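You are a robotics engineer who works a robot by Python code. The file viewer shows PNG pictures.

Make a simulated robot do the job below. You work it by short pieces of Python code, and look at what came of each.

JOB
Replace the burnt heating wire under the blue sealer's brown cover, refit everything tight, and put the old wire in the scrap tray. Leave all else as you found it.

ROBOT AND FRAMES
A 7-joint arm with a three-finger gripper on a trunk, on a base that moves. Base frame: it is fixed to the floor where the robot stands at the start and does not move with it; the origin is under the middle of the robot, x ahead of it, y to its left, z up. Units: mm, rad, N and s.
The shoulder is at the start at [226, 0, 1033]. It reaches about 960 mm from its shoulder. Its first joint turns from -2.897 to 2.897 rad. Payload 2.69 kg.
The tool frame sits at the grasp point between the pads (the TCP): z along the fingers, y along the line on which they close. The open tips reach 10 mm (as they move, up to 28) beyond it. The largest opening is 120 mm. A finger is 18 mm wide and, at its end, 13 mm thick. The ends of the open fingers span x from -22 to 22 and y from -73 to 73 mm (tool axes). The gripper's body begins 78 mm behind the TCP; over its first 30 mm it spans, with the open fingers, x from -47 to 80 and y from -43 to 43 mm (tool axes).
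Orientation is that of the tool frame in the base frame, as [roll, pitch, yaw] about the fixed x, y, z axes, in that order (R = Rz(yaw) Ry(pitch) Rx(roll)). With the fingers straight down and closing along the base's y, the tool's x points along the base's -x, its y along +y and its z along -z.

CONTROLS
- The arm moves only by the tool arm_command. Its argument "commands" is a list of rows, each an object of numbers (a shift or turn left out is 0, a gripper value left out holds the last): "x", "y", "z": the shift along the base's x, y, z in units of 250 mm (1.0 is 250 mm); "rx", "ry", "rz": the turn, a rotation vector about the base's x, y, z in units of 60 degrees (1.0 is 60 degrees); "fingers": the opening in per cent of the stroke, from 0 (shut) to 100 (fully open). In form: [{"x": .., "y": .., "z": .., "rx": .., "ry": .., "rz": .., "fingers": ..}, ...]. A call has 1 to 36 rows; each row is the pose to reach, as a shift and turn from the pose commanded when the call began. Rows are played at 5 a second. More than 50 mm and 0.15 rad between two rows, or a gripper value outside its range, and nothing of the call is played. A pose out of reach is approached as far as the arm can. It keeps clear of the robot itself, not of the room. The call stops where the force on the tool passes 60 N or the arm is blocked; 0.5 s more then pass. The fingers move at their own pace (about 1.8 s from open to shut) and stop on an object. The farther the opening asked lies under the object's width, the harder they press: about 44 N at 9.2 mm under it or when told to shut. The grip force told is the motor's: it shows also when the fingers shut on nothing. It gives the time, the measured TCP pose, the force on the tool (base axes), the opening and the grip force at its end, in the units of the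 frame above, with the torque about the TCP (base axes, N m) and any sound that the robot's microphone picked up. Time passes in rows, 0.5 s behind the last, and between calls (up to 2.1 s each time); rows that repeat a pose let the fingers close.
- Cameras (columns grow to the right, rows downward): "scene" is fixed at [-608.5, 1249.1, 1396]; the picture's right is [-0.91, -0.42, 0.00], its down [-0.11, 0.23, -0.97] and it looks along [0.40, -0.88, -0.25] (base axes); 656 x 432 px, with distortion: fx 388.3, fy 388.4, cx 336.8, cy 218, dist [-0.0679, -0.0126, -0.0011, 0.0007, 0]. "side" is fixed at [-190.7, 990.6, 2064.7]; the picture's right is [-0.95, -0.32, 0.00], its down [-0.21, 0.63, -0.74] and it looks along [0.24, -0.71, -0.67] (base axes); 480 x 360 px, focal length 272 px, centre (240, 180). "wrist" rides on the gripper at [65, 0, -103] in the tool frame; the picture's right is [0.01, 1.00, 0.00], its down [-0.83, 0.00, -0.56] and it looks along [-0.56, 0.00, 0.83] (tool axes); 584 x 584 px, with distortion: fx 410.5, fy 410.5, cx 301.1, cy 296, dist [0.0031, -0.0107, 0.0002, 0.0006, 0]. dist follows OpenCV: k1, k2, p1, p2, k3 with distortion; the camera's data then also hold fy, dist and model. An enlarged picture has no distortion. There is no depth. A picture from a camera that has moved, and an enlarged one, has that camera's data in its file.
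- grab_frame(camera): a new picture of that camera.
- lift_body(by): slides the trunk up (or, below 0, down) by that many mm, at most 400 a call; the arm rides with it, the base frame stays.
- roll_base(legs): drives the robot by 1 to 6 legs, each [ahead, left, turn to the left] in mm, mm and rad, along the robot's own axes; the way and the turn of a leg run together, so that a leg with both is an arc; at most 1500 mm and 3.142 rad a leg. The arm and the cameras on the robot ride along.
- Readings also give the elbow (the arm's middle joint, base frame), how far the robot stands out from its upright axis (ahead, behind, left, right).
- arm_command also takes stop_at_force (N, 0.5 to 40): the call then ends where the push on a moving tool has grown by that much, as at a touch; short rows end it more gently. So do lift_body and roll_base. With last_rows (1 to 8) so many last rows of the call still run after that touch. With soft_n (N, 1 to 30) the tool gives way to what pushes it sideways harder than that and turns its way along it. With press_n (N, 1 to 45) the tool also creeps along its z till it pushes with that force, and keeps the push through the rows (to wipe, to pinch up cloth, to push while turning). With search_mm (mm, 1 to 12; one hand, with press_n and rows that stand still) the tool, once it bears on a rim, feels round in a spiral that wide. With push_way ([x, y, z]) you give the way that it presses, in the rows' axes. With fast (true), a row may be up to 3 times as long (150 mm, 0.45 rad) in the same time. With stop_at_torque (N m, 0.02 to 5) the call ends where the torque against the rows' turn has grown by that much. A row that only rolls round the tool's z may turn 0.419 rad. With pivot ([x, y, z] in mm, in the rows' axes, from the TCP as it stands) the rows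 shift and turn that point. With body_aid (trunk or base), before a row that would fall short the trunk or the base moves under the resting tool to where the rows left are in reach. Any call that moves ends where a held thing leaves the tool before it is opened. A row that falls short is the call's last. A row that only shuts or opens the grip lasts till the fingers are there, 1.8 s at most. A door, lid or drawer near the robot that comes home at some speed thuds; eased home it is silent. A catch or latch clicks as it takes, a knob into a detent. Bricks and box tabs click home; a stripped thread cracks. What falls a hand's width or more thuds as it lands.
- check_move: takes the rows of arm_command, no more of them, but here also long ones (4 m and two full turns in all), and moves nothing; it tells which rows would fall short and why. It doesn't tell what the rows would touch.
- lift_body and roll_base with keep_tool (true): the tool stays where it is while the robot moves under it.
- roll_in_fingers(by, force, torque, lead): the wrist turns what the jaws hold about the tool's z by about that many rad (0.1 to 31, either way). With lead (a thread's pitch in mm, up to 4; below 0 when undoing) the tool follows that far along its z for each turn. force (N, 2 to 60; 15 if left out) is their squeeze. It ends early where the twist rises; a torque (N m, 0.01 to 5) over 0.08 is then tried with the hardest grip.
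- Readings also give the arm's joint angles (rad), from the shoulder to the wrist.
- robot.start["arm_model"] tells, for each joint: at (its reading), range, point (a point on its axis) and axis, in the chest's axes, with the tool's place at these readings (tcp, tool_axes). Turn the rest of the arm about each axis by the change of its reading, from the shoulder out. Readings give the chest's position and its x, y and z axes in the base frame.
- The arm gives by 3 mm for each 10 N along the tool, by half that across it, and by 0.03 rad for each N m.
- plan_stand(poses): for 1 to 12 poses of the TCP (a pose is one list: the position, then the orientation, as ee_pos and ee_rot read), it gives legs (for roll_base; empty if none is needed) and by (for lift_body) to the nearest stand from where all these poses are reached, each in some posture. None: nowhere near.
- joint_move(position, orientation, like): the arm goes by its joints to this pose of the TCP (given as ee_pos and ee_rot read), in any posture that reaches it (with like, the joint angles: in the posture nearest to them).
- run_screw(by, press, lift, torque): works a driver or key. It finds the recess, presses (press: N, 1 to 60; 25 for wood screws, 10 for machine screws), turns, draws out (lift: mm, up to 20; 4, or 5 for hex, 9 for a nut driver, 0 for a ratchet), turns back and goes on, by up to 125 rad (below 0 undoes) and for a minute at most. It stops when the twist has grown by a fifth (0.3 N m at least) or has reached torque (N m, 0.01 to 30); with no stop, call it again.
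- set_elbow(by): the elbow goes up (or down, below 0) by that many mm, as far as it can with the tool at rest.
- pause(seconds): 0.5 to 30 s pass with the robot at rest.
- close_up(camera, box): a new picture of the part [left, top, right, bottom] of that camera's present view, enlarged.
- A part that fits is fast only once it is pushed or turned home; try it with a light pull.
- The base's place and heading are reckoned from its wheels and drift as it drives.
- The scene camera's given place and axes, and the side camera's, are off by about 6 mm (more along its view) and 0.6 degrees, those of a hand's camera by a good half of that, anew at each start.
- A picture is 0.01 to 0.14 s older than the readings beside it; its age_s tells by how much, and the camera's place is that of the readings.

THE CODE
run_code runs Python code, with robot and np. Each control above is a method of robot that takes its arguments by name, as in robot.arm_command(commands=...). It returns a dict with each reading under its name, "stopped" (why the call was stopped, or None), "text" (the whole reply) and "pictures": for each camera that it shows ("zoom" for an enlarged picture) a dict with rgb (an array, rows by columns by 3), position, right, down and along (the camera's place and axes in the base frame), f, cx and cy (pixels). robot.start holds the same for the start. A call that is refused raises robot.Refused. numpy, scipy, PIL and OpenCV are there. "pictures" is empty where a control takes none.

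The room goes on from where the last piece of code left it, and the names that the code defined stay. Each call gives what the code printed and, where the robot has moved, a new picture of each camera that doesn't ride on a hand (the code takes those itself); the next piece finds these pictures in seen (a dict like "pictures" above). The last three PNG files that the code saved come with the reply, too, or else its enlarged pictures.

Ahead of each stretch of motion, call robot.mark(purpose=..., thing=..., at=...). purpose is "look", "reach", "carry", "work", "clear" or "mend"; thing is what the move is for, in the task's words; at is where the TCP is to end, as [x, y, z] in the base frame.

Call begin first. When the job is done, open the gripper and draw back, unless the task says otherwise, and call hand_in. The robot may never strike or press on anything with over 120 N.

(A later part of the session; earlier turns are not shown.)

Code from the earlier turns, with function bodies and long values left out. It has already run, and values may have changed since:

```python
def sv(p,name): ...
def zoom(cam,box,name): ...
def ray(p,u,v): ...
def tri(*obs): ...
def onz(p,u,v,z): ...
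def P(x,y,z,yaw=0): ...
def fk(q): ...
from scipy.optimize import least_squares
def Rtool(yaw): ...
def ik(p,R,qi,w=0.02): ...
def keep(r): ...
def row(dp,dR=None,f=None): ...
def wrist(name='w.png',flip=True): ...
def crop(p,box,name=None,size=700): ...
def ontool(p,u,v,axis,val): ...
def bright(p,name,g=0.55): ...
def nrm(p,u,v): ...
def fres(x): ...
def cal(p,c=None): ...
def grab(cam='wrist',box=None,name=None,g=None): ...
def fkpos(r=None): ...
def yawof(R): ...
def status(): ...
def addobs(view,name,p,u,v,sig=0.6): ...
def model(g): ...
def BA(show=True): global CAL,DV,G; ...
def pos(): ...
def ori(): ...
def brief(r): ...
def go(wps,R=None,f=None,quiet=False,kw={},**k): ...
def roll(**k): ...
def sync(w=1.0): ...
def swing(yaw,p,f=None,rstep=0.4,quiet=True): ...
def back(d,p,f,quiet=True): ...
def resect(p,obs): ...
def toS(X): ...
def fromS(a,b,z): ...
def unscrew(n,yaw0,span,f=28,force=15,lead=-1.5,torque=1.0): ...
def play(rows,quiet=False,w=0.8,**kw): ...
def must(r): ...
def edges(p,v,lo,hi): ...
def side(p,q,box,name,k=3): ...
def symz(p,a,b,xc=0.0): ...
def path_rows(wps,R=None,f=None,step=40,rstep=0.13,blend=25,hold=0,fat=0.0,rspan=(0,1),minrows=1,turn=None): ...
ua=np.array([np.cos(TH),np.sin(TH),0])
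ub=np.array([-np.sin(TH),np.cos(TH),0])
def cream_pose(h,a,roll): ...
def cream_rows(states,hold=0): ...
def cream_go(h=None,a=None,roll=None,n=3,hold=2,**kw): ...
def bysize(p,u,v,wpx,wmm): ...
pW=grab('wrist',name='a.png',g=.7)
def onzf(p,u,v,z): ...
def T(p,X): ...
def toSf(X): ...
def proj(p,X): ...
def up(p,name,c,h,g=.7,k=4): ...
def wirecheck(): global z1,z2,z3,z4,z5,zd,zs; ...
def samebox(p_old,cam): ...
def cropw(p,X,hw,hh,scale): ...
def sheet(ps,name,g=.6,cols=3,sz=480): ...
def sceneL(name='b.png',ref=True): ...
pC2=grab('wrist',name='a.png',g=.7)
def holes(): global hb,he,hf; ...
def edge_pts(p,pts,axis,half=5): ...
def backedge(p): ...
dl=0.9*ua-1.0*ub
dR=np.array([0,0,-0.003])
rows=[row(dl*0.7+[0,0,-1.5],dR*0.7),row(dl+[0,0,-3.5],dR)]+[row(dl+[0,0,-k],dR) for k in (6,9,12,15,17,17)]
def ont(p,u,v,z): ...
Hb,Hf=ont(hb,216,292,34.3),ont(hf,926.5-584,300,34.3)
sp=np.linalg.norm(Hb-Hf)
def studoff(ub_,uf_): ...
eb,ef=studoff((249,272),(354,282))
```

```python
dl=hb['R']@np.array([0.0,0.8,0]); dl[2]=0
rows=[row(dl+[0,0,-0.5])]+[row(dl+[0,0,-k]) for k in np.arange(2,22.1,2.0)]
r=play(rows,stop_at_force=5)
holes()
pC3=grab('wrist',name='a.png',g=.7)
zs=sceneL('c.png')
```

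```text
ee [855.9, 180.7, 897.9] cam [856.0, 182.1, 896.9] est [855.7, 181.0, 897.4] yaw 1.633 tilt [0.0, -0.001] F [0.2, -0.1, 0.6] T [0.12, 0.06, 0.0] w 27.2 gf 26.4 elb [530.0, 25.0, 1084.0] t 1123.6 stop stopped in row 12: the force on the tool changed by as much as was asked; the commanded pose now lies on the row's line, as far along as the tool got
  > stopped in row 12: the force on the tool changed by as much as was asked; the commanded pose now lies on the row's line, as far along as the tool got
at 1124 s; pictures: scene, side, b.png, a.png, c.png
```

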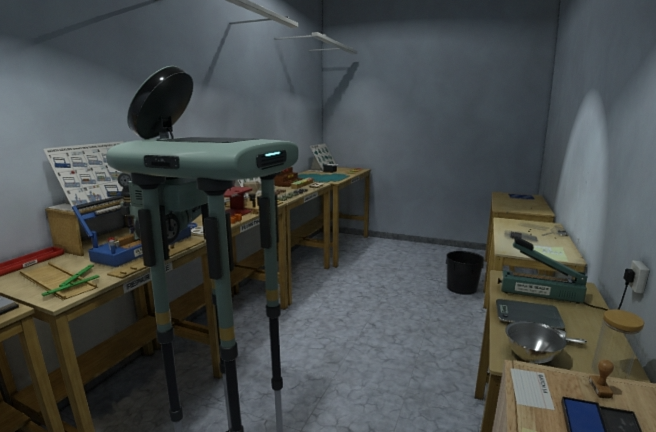

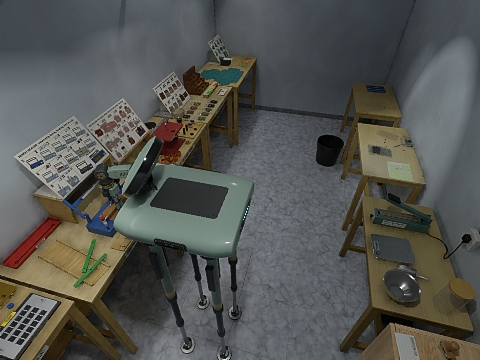

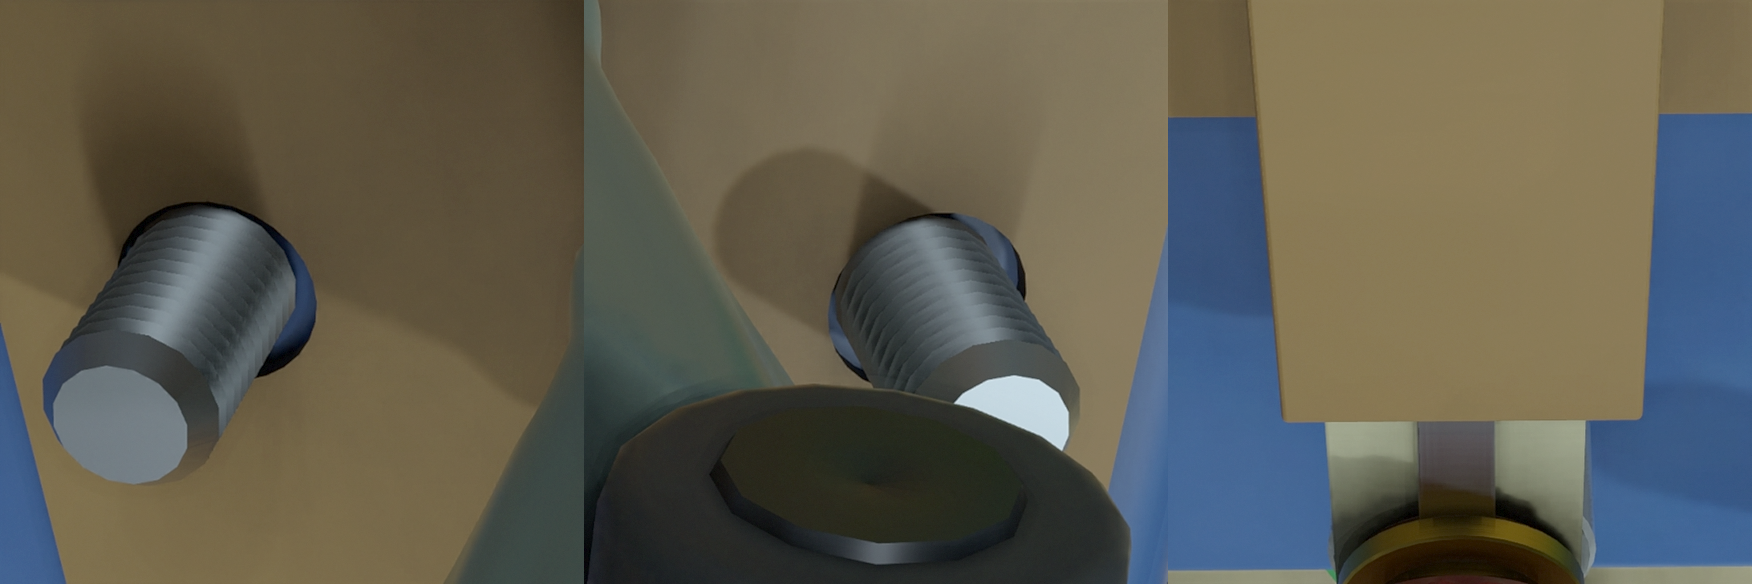

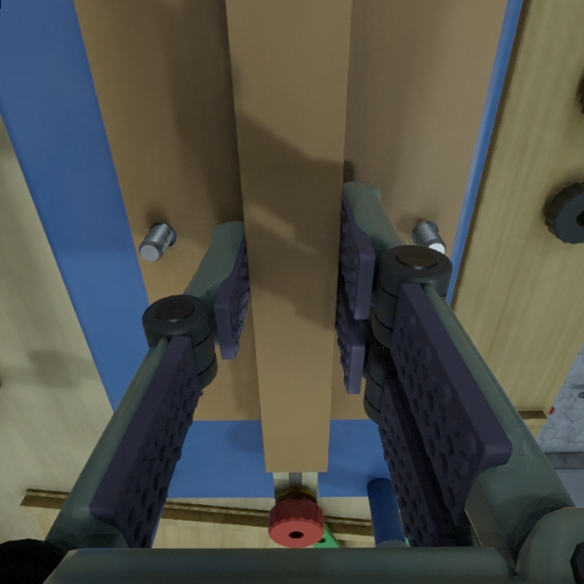

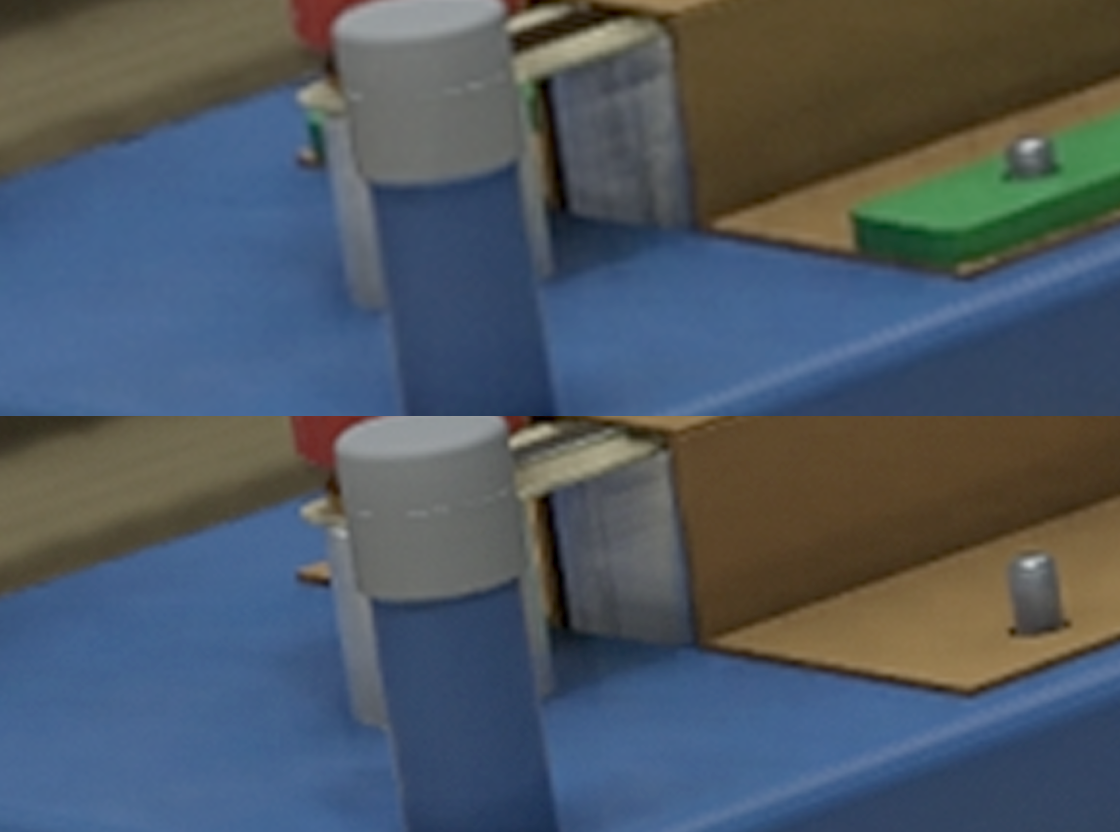

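```python
robot.mark(purpose='work',thing='press the brown cover home',at=(pos()-[0,0,1]).round().tolist())
r=play([row([0,0,-k]) for k in (1.5,3,4.5,5.5,5.5)],stop_at_force=20)
holes()
zt_=grab('wrist',box=[60,0,220,160],name='a.png',g=.7)
robot.mark(purpose='clear',thing='brown cover',at=(pos()+[0,0,60]).round().tolist())
up_=4.0 if r['stopped'] is None else 0
r=play([row([0,0,up_]),row([0,0,up_],None,30),row([0,0,up_],None,30)])
pC4=grab('wrist',name='c.png',g=.7)
```

```text
ee [855.9, 180.7, 897.8] cam [855.9, 182.1, 896.8] est [855.8, 181.1, 896.1] yaw 1.633 tilt [0.0, -0.001] F [0.5, -0.7, 13.8] T [0.09, 0.15, 0.04] w 27.2 gf 26.1 elb [534.0, 26.0, 1083.0] t 1124.8 stop None
ee [855.6, 180.9, 895.6] cam [857.4, 181.1, 894.4] est [856.4, 181.1, 896.3] yaw 1.633 tilt [-0.0, -0.0] F [-0.1, 0.7, 0.5] T [0.02, -0.02, 0.0] w 36.0 gf 0.2 elb [536.0, 26.0, 1082.0] t 1125.7 stop None
  > mean force: [-0.13, 0.29, 0.35]
at 1126 s; pictures: scene, side, b.png, a.png, c.png
```

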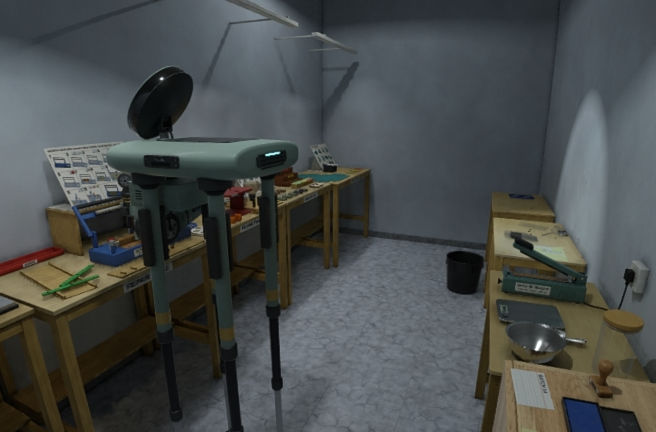

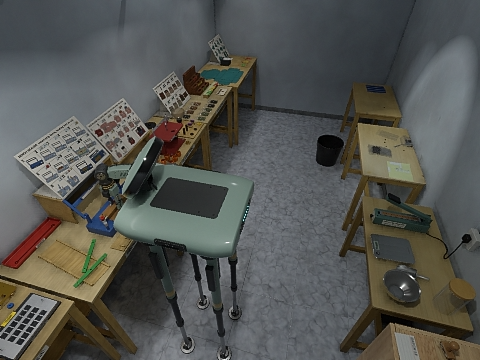

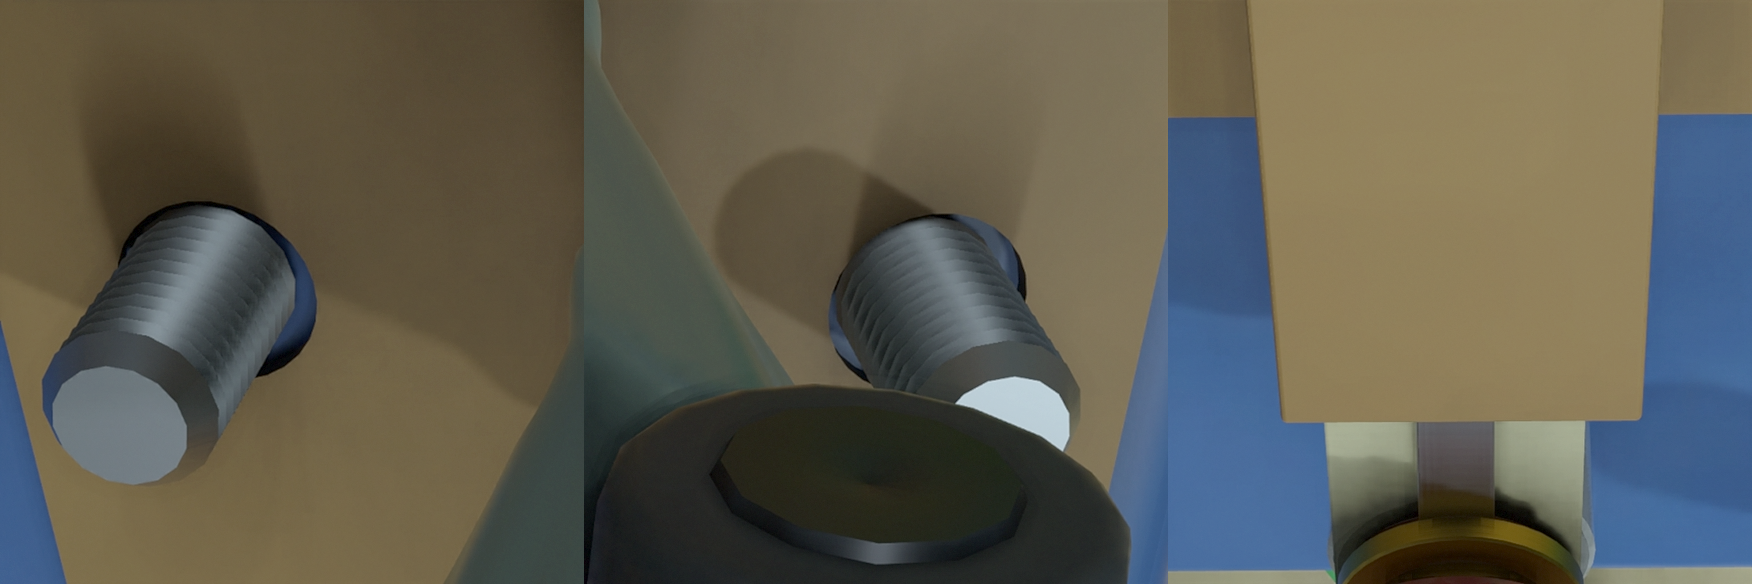

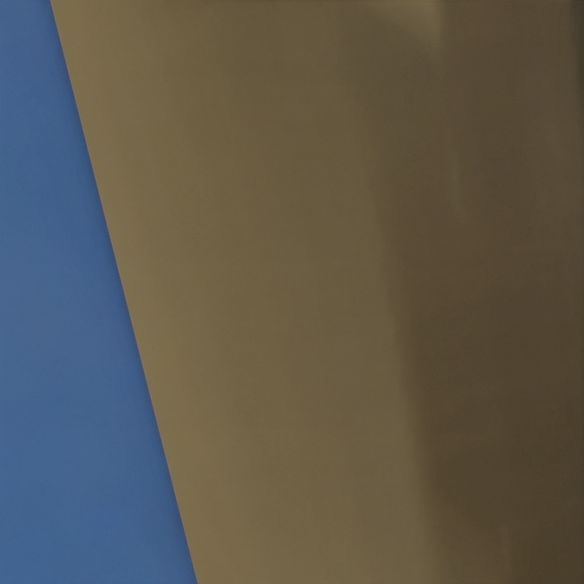

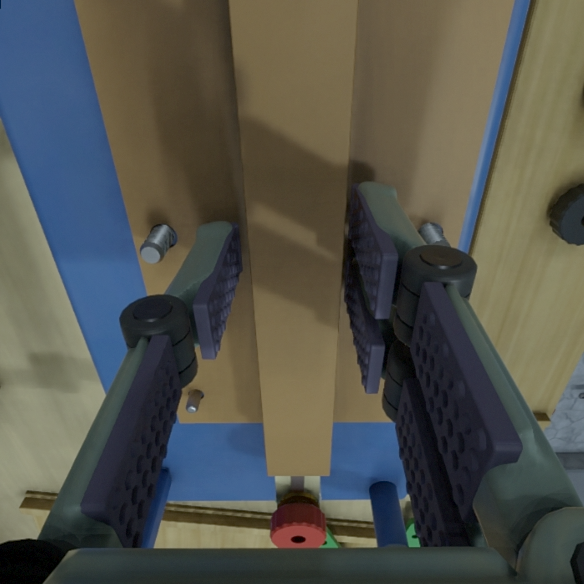

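```python
CB=np.array([817.9,487.1]); uB=np.array([np.cos(2.0),np.sin(2.0)])
gB=CB-35*uB; print(gB)
robot.mark(purpose='reach',thing='back green strip',at=[round(gB[0]),round(gB[1]),839])
p0=pos()
w=[p0+[0,0,62],fromS(0,200,960),np.r_[gB,945],np.r_[gB,868]]
rows=path_rows(w,Rtool(2.0),f=25,step=36,blend=45,rspan=(0.3,0.85),fat=0.2)
print(len(rows),robot.check_move(commands=rows)['text']); r=play(rows+[rows[-1]])
pG=grab('wrist',name='a.png',g=.7)
zd=grab('side',box=[30,200,130,290],name='b.png',g=.8)
```

```text
[832.46513928 455.27459006]
14 every row is in reach
ee [832.4, 456.9, 868.5] cam [831.5, 456.5, 869.4] est [831.9, 456.3, 868.6] yaw 2.002 tilt [-0.001, 0.0] F [-0.1, 0.5, -0.1] T [0.0, 0.01, -0.03] w 29.8 gf 0.2 elb [702.0, 119.0, 1117.0] t 1129.1 stop None
at 1129 s; pictures: scene, side, a.png, b.png
```

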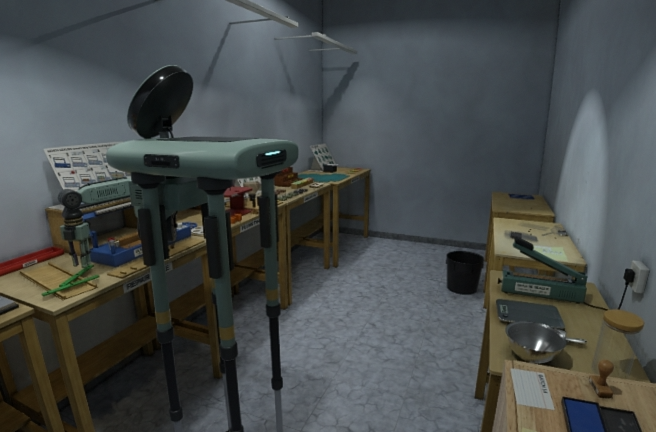

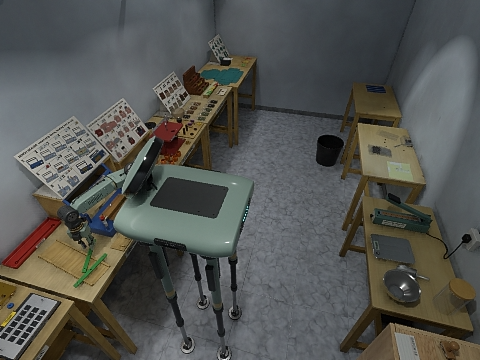

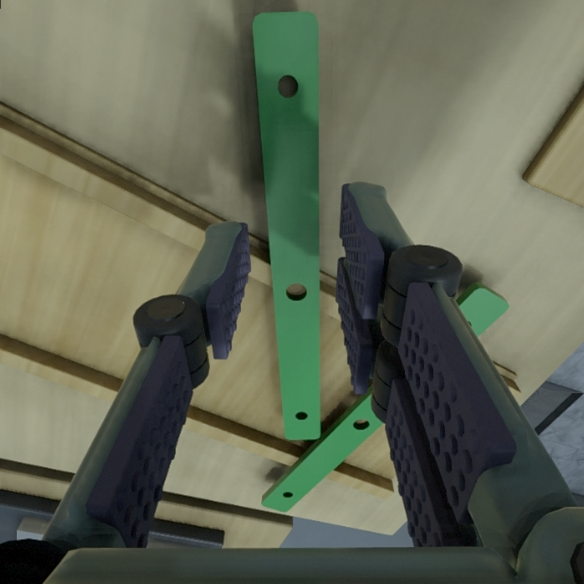

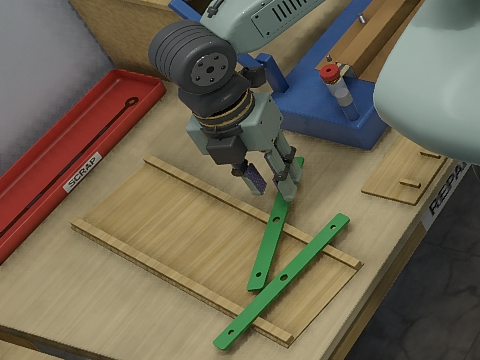

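```python
def three(boxes,name='a.png'):
    ps=[grab('wrist',box=b) for b in boxes]; sheet(ps,name,g=.7,cols=3,sz=584); return ps
g1,g2,g3=three([[248,46,328,126],[256,252,336,332],[261,376,341,456]])
for uv in [(205,222),(240,243),(325,290),(100,172),(100,150)]: print(uv,T(pG,onzf(pG,*uv,815)))
```

```text
(205, 222) [ -2.23 -35.76  54.37]
(240, 243) [-11.59 -22.55  54.39]
(325, 290) [-34.93  13.31  54.45]
(100, 172) [ 17.91 -72.18  54.31]
(100, 150) [ 25.88 -70.02  54.3 ]
at 1129 s; pictures: a.png
```

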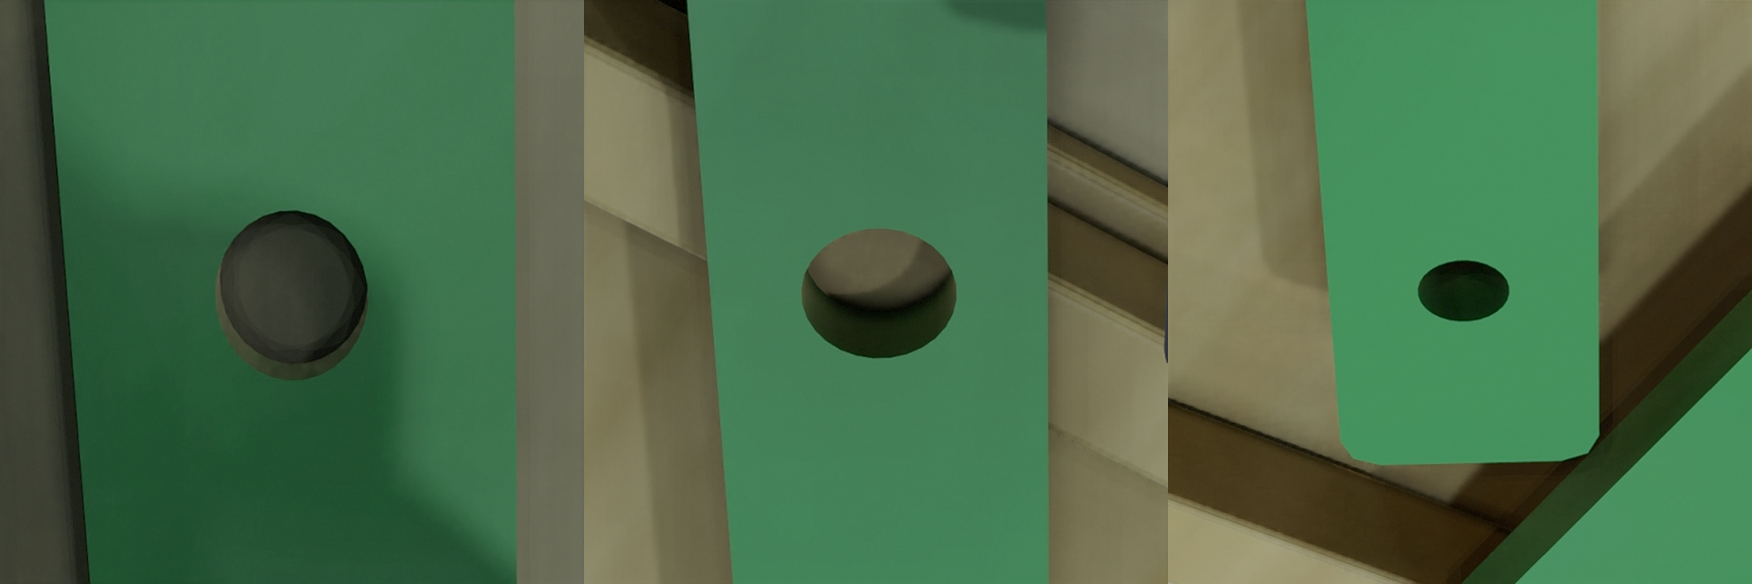

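```python
def strip3(ps,uvs,L=80.0):
    rs=[ray(p,*uv) for p,uv in zip(ps,uvs)]
    def res(t):
        X=[o+d*k for (o,d),k in zip(rs,t)]
        return np.r_[(X[0]+X[2])/2-X[1],np.linalg.norm(X[0]-X[2])-2*L]
    s_=least_squares(res,[150,180,230]); return np.array([o+d*k for (o,d),k in zip(rs,s_.x)]),s_.fun
H3,res_=strip3((g1,g2,g3),((292,295),(879.5-584,293),(1463.5-1168,290.5))); print(H3.round(1),res_.round(2)); print([T(g2,h_) for h_ in H3])
print([T(g2,onzf(p__,*uv,819)) for p__,uv in zip((g1,g2,g3),((292,295),(879.5-584,293),(1463.5-1168,290.5)))])
for uv in ((0,38),(106,95),(466,275),(583,343),(0,200)): print(uv,T(g2,onzf(g2,*uv,815)))
print('width',np.linalg.norm(onzf(g1,67,295,819)-onzf(g1,516,295,819)))
```

```text
[[852.5 414.7 819.1]
 [817.  486.4 819.4]
 [781.5 558.1 819.8]] [ 0.03  0.01  0.   -0.  ]
[array([46.87, -1.66, 50.24]), array([-33.1 ,   0.63,  49.99]), array([-113.07,    2.85,   49.74])]
[array([46.86, -1.66, 50.32]), array([-33.39,   0.63,  50.44]), array([-114.04,    2.86,   50.55])]
(0, 38) [-18.29 -16.37  54.4 ]
(106, 95) [-22.09 -10.4   54.41]
(466, 275) [-34.77  10.99  54.45]
(583, 343) [-39.82  18.37  54.46]
(0, 200) [-29.27 -17.04  54.42]
width 20.068559840783177
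at 1129 s; pictures: none, as the robot has not moved
```

```python
d=g2['R']@np.array([3.0,-0.5,0]); d[2]=838.8-(pos()[2]+g2['tcp'][2])/2
dR=np.array([0,0,0.028])
rows=[row(np.r_[d[:2]*min(1,1.6*k),d[2]*k],dR*min(1,1.6*k)) for k in (0.15,0.35,0.6,0.8,0.95,1,1)]
r=must(play(rows,stop_at_force=4))
pG0=grab('wrist',name='a.png',g=.7)
r=must(play([row([0,0,0],None,10)]*3))
pG1=grab('wrist',name='b.png',g=.7)
```

```text
ee [833.6, 451.8, 837.8] cam [834.5, 451.7, 836.7] est [833.6, 452.0, 837.3] yaw 2.029 tilt [-0.002, 0.001] F [-0.6, 0.0, 0.5] T [0.01, 0.01, -0.01] w 29.8 gf 0.1 elb [702.0, 116.0, 1101.0] t 1131.1 stop None
ee [832.9, 452.2, 838.7] cam [833.0, 453.8, 838.3] est [832.9, 452.4, 837.9] yaw 2.028 tilt [-0.003, 0.001] F [0.1, 0.2, 0.0] T [0.01, 0.01, 0.0] w 19.9 gf 33.8 elb [705.0, 116.0, 1106.0] t 1132.2 stop None
  > mean force: [-0.04, 0.07, 0.47]
at 1132 s; pictures: scene, side, a.png, b.png
```

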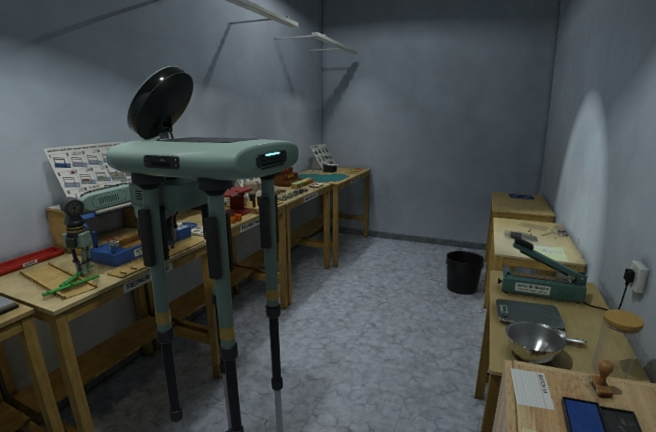

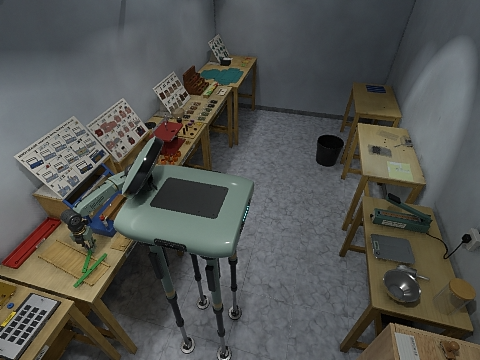

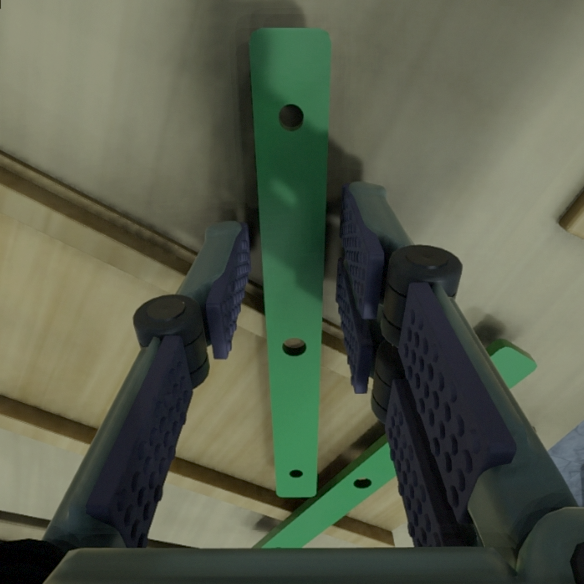

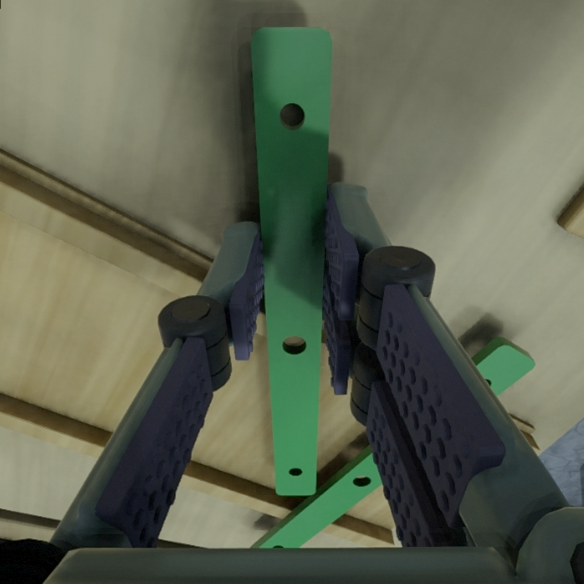

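```python
robot.mark(purpose='carry',thing='back green strip onto its stud and pins',at=[906,146,890])
BX=[[252,75,332,155],[254,305,334,385],[256,432,336,512]]
h0=three(BX,'b.png')
r=go([pos()+[0,0,30]],step=8,hold=1)
h1=three(BX,'a.png')
```

```text
ee [833.3, 453.1, 867.9] cam [833.2, 454.3, 867.8] est [833.0, 452.9, 867.7] yaw 2.028 tilt [-0.003, 0.001] F [-0.7, 0.5, -0.1] T [-0.03, 0.01, -0.01] w 19.9 gf 34.0 elb [701.0, 116.0, 1113.0] t 1133.5 stop None
at 1134 s; pictures: scene, side, b.png, a.png
```

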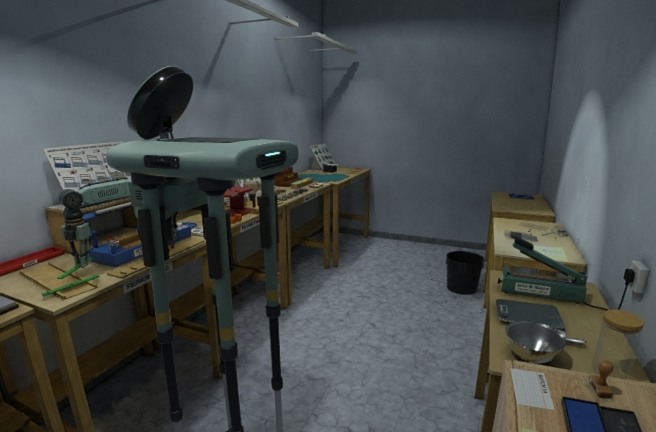

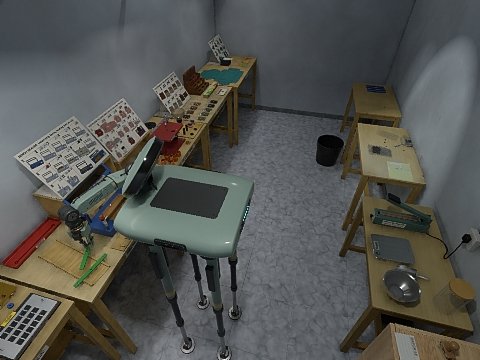

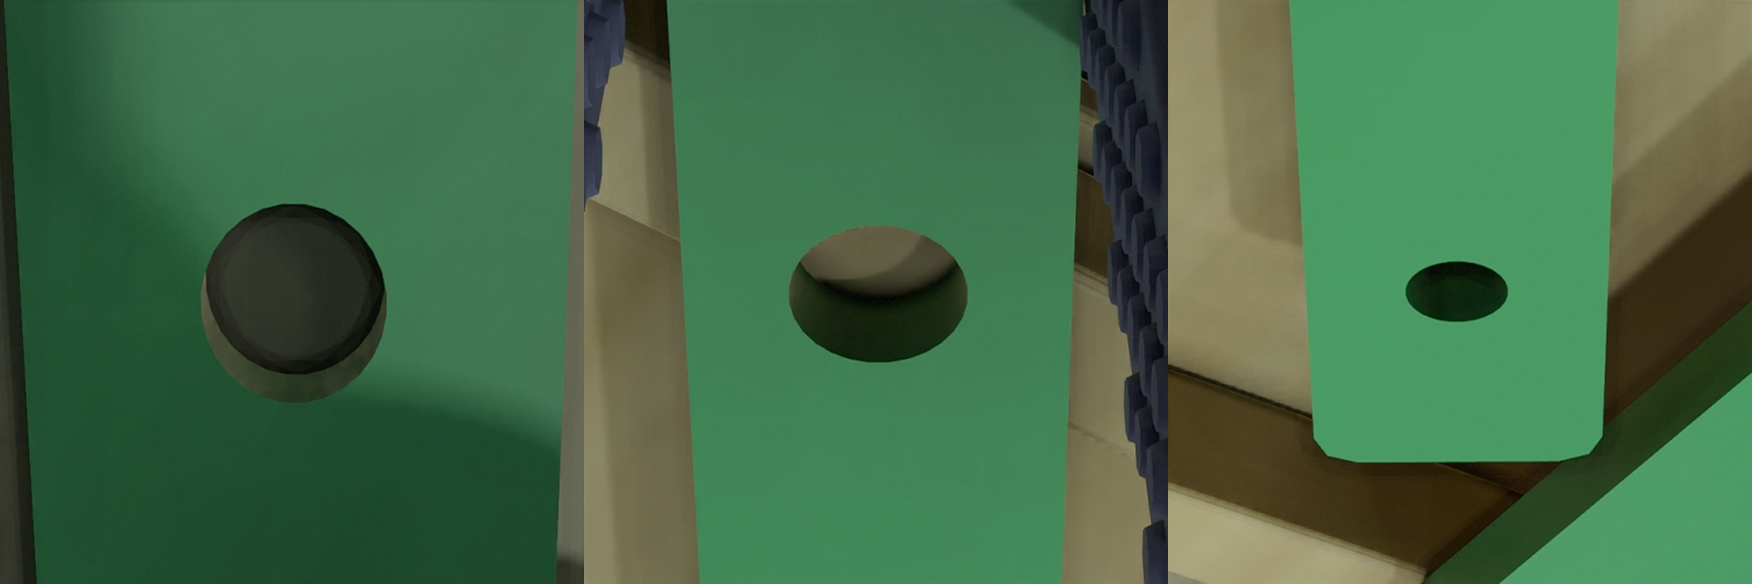

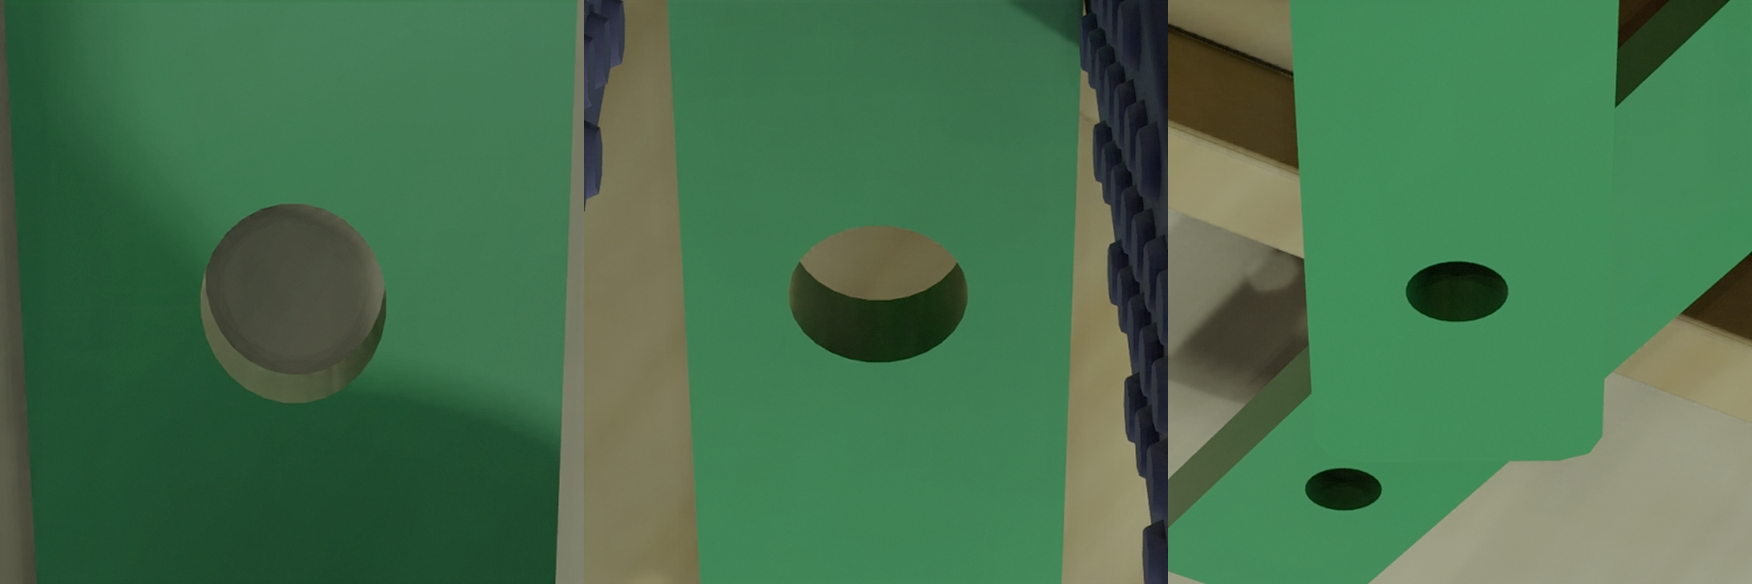

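```python
H3,res_=strip3(h1,((293.5,303),(878.5-584,293.5),(1457-1168,291.5))); HT=np.array([T(h1[1],h_) for h_ in H3]); print(HT,res_.round(2))
ang=np.arctan2(HT[0,1]-HT[2,1],HT[0,0]-HT[2,0]); print(ang)
Rt=Rtool(1.637+ang)
tg=np.array([903.4,182.7,0])-Rt@np.array([HT[1,0],HT[1,1],0]); tg[2]=876+5.5+HT[1,2]+4; print(tg,toSf(tg))
p0=pos()
w=[np.r_[p0[:2],962],fromS(35,120,962),np.r_[tg[:2],945],tg]
rows=path_rows(w,Rt,step=22,blend=45,rspan=(0.1,0.5)); print(len(rows))
r=play(rows+[rows[-1]])
pG2=grab('wrist',name='b.png',g=.7)
h2=three(BX,'a.png')
```

```text
[[ 4.329e+01  2.000e-02  1.959e+01]
 [-3.670e+01 -1.100e-01  1.922e+01]
 [-1.167e+02 -2.300e-01  1.886e+01]] [ 0.  0.  0. -0.]
0.0015625963905515567
[905.7753715  146.07678728 904.72      ] [ 47.33 -37.05 904.72]
25
ee [906.4, 145.5, 903.5] cam [905.5, 145.8, 902.5] est [905.8, 145.7, 903.1] yaw 1.639 tilt [0.005, -0.005] F [-0.9, 0.2, -0.4] T [0.01, 0.0, 0.0] w 19.9 gf 33.5 elb [563.0, 36.0, 1094.0] t 1139.0 stop None
at 1139 s; pictures: scene, side, b.png, a.png
```

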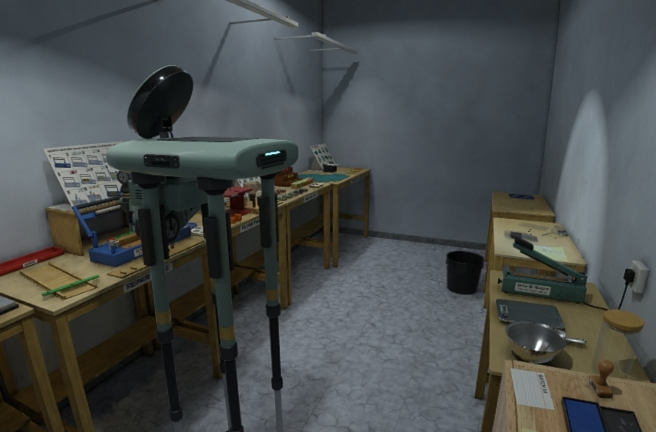

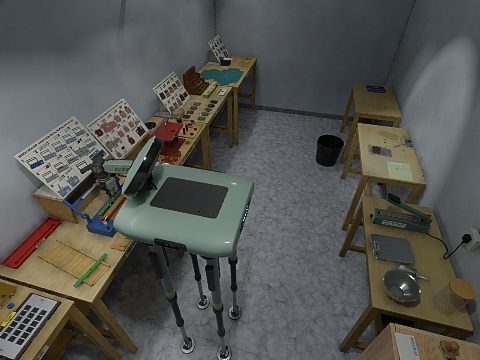

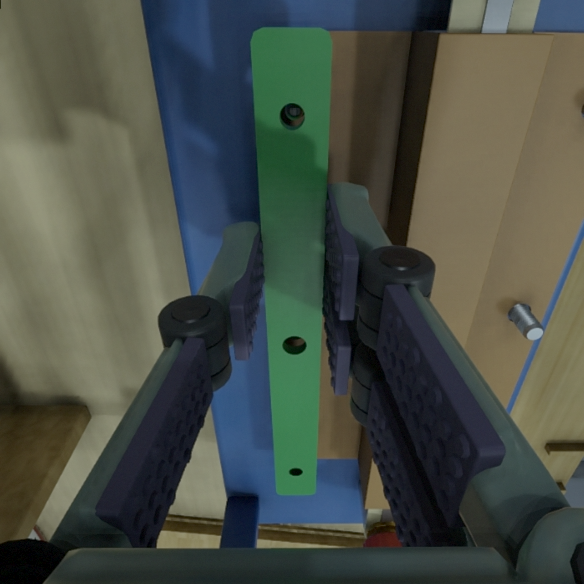

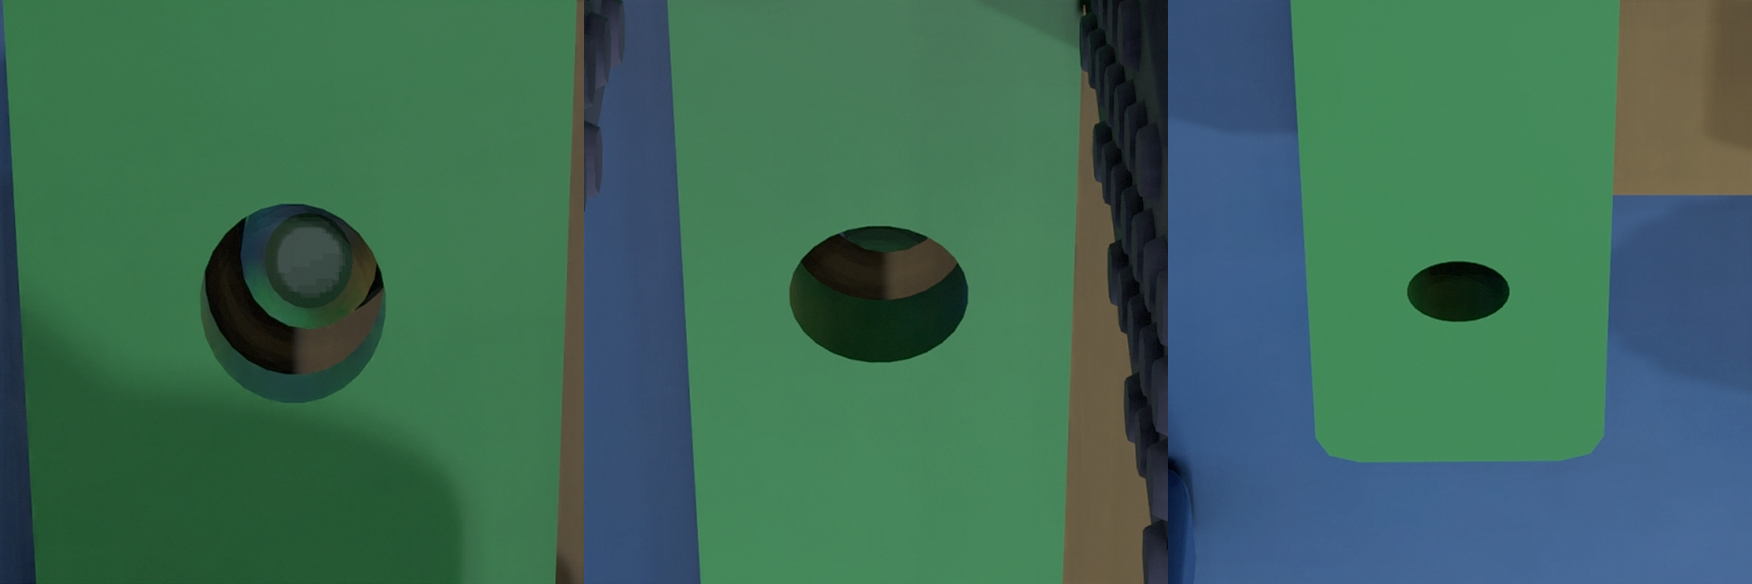

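```python
pin=T(h2[0],onzf(h2[0],309,260,870)); stu=T(h2[1],onzf(h2[1],300,251,876))+[3,0,0]
print(pin,pin-HT[0],stu,stu-HT[1])
e0,e1=pin-HT[0],stu-HT[1]
print('dyaw',-(e0[1]-e1[1])/80)
```

```text
[42.53  0.5  32.76] [-0.76  0.48 13.17] [-36.74   0.12  26.24] [-0.04  0.23  7.02]
dyaw -0.003125
at 1139 s; pictures: none, as the robot has not moved
```

```python
dl=h2[0]['R']@np.array([-0.4,0.2,0]); dl[2]=0
rows=[row(dl+[0,0,-k]) for k in (1.5,3,5,7,9,10.5,12,12.6,12.6)]
r=play(rows,stop_at_force=4)
h3=three(BX,'a.png')
```

```text
ee [905.9, 145.5, 892.8] cam [906.5, 147.6, 892.4] est [905.7, 146.5, 891.9] yaw 1.637 tilt [0.005, -0.005] F [1.4, -1.2, -0.2] T [-0.04, -0.03, 0.02] w 19.9 gf 33.1 elb [564.0, 33.0, 1083.0] t 1141.0 stop None
at 1141 s; pictures: scene, side, a.png
```

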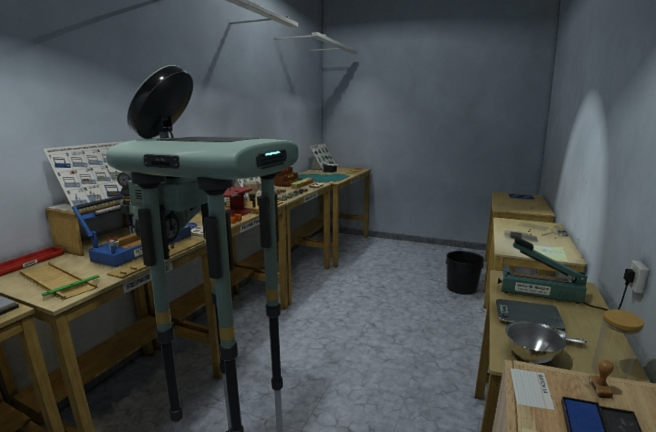

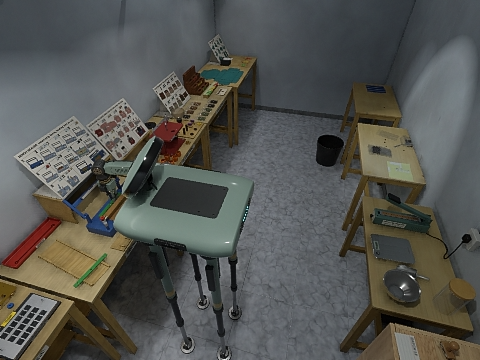

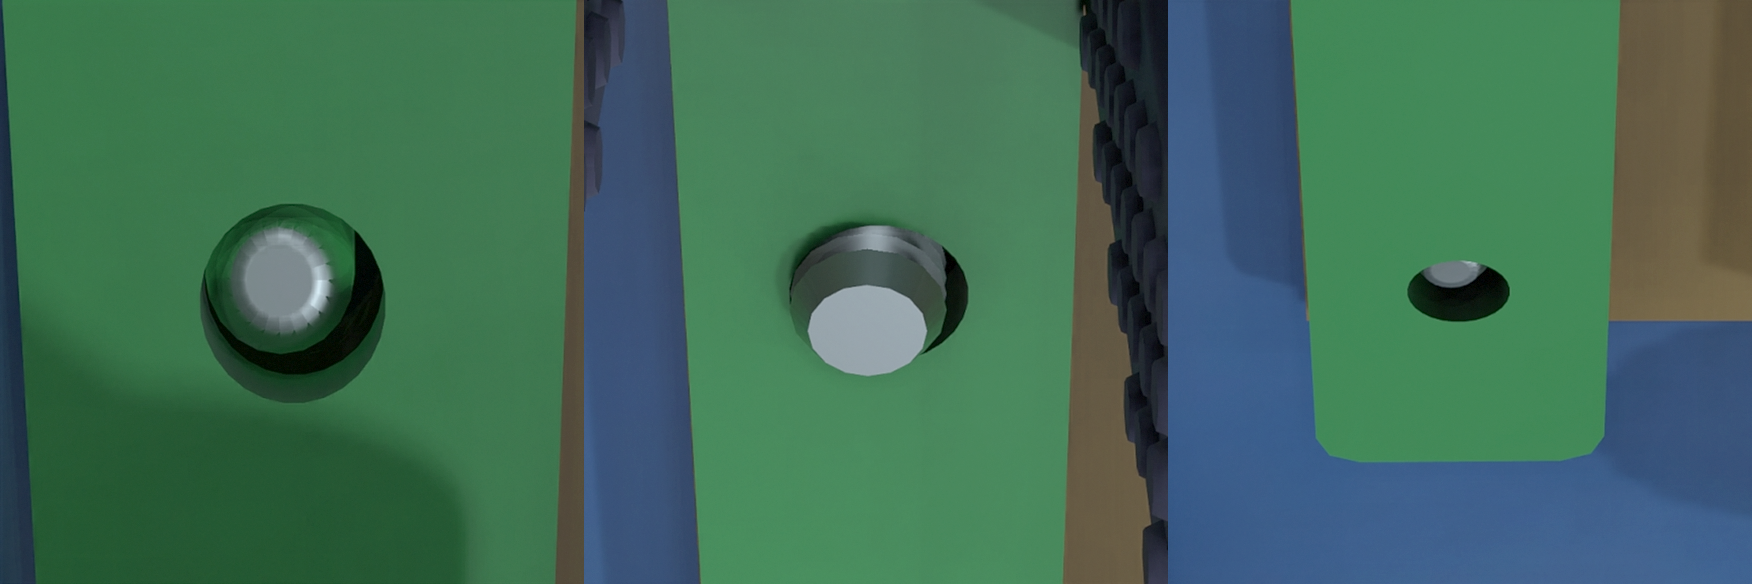

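```python
dl=h2[0]['R']@np.array([0.3,-0.6,0]); dl[2]=0
r=play([row(dl+[0,0,-k]) for k in (0.8,1.7,1.7)],stop_at_force=5)
h3=three(BX,'b.png')
robot.mark(purpose='clear',thing='back green strip',at=(pos()+[0,0,60]).round().tolist())
r=play([row([0,0,0],None,24)]*2)
BX2=[[252,70,332,150],[254,300,334,380],[256,425,336,505]]
h4=three(BX2,'a.png')
zs=sceneL('c.png')
```

```text
ee [905.3, 145.0, 889.5] cam [905.4, 146.3, 889.4] est [905.6, 145.7, 889.5] yaw 1.638 tilt [0.004, -0.005] F [0.1, -0.1, 0.9] T [-0.01, 0.0, 0.0] w 19.9 gf 33.6 elb [565.0, 28.0, 1083.0] t 1141.8 stop None
ee [905.4, 145.2, 889.9] cam [905.6, 146.4, 889.8] est [905.6, 145.9, 889.5] yaw 1.638 tilt [0.003, -0.005] F [0.5, 1.0, 1.1] T [0.01, 0.05, -0.01] w 28.8 gf 0.0 elb [561.0, 35.0, 1083.0] t 1142.9 stop None
  > mean force: [0.15, -0.24, 0.5]
at 1143 s; pictures: scene, side, b.png, a.png, c.png
```

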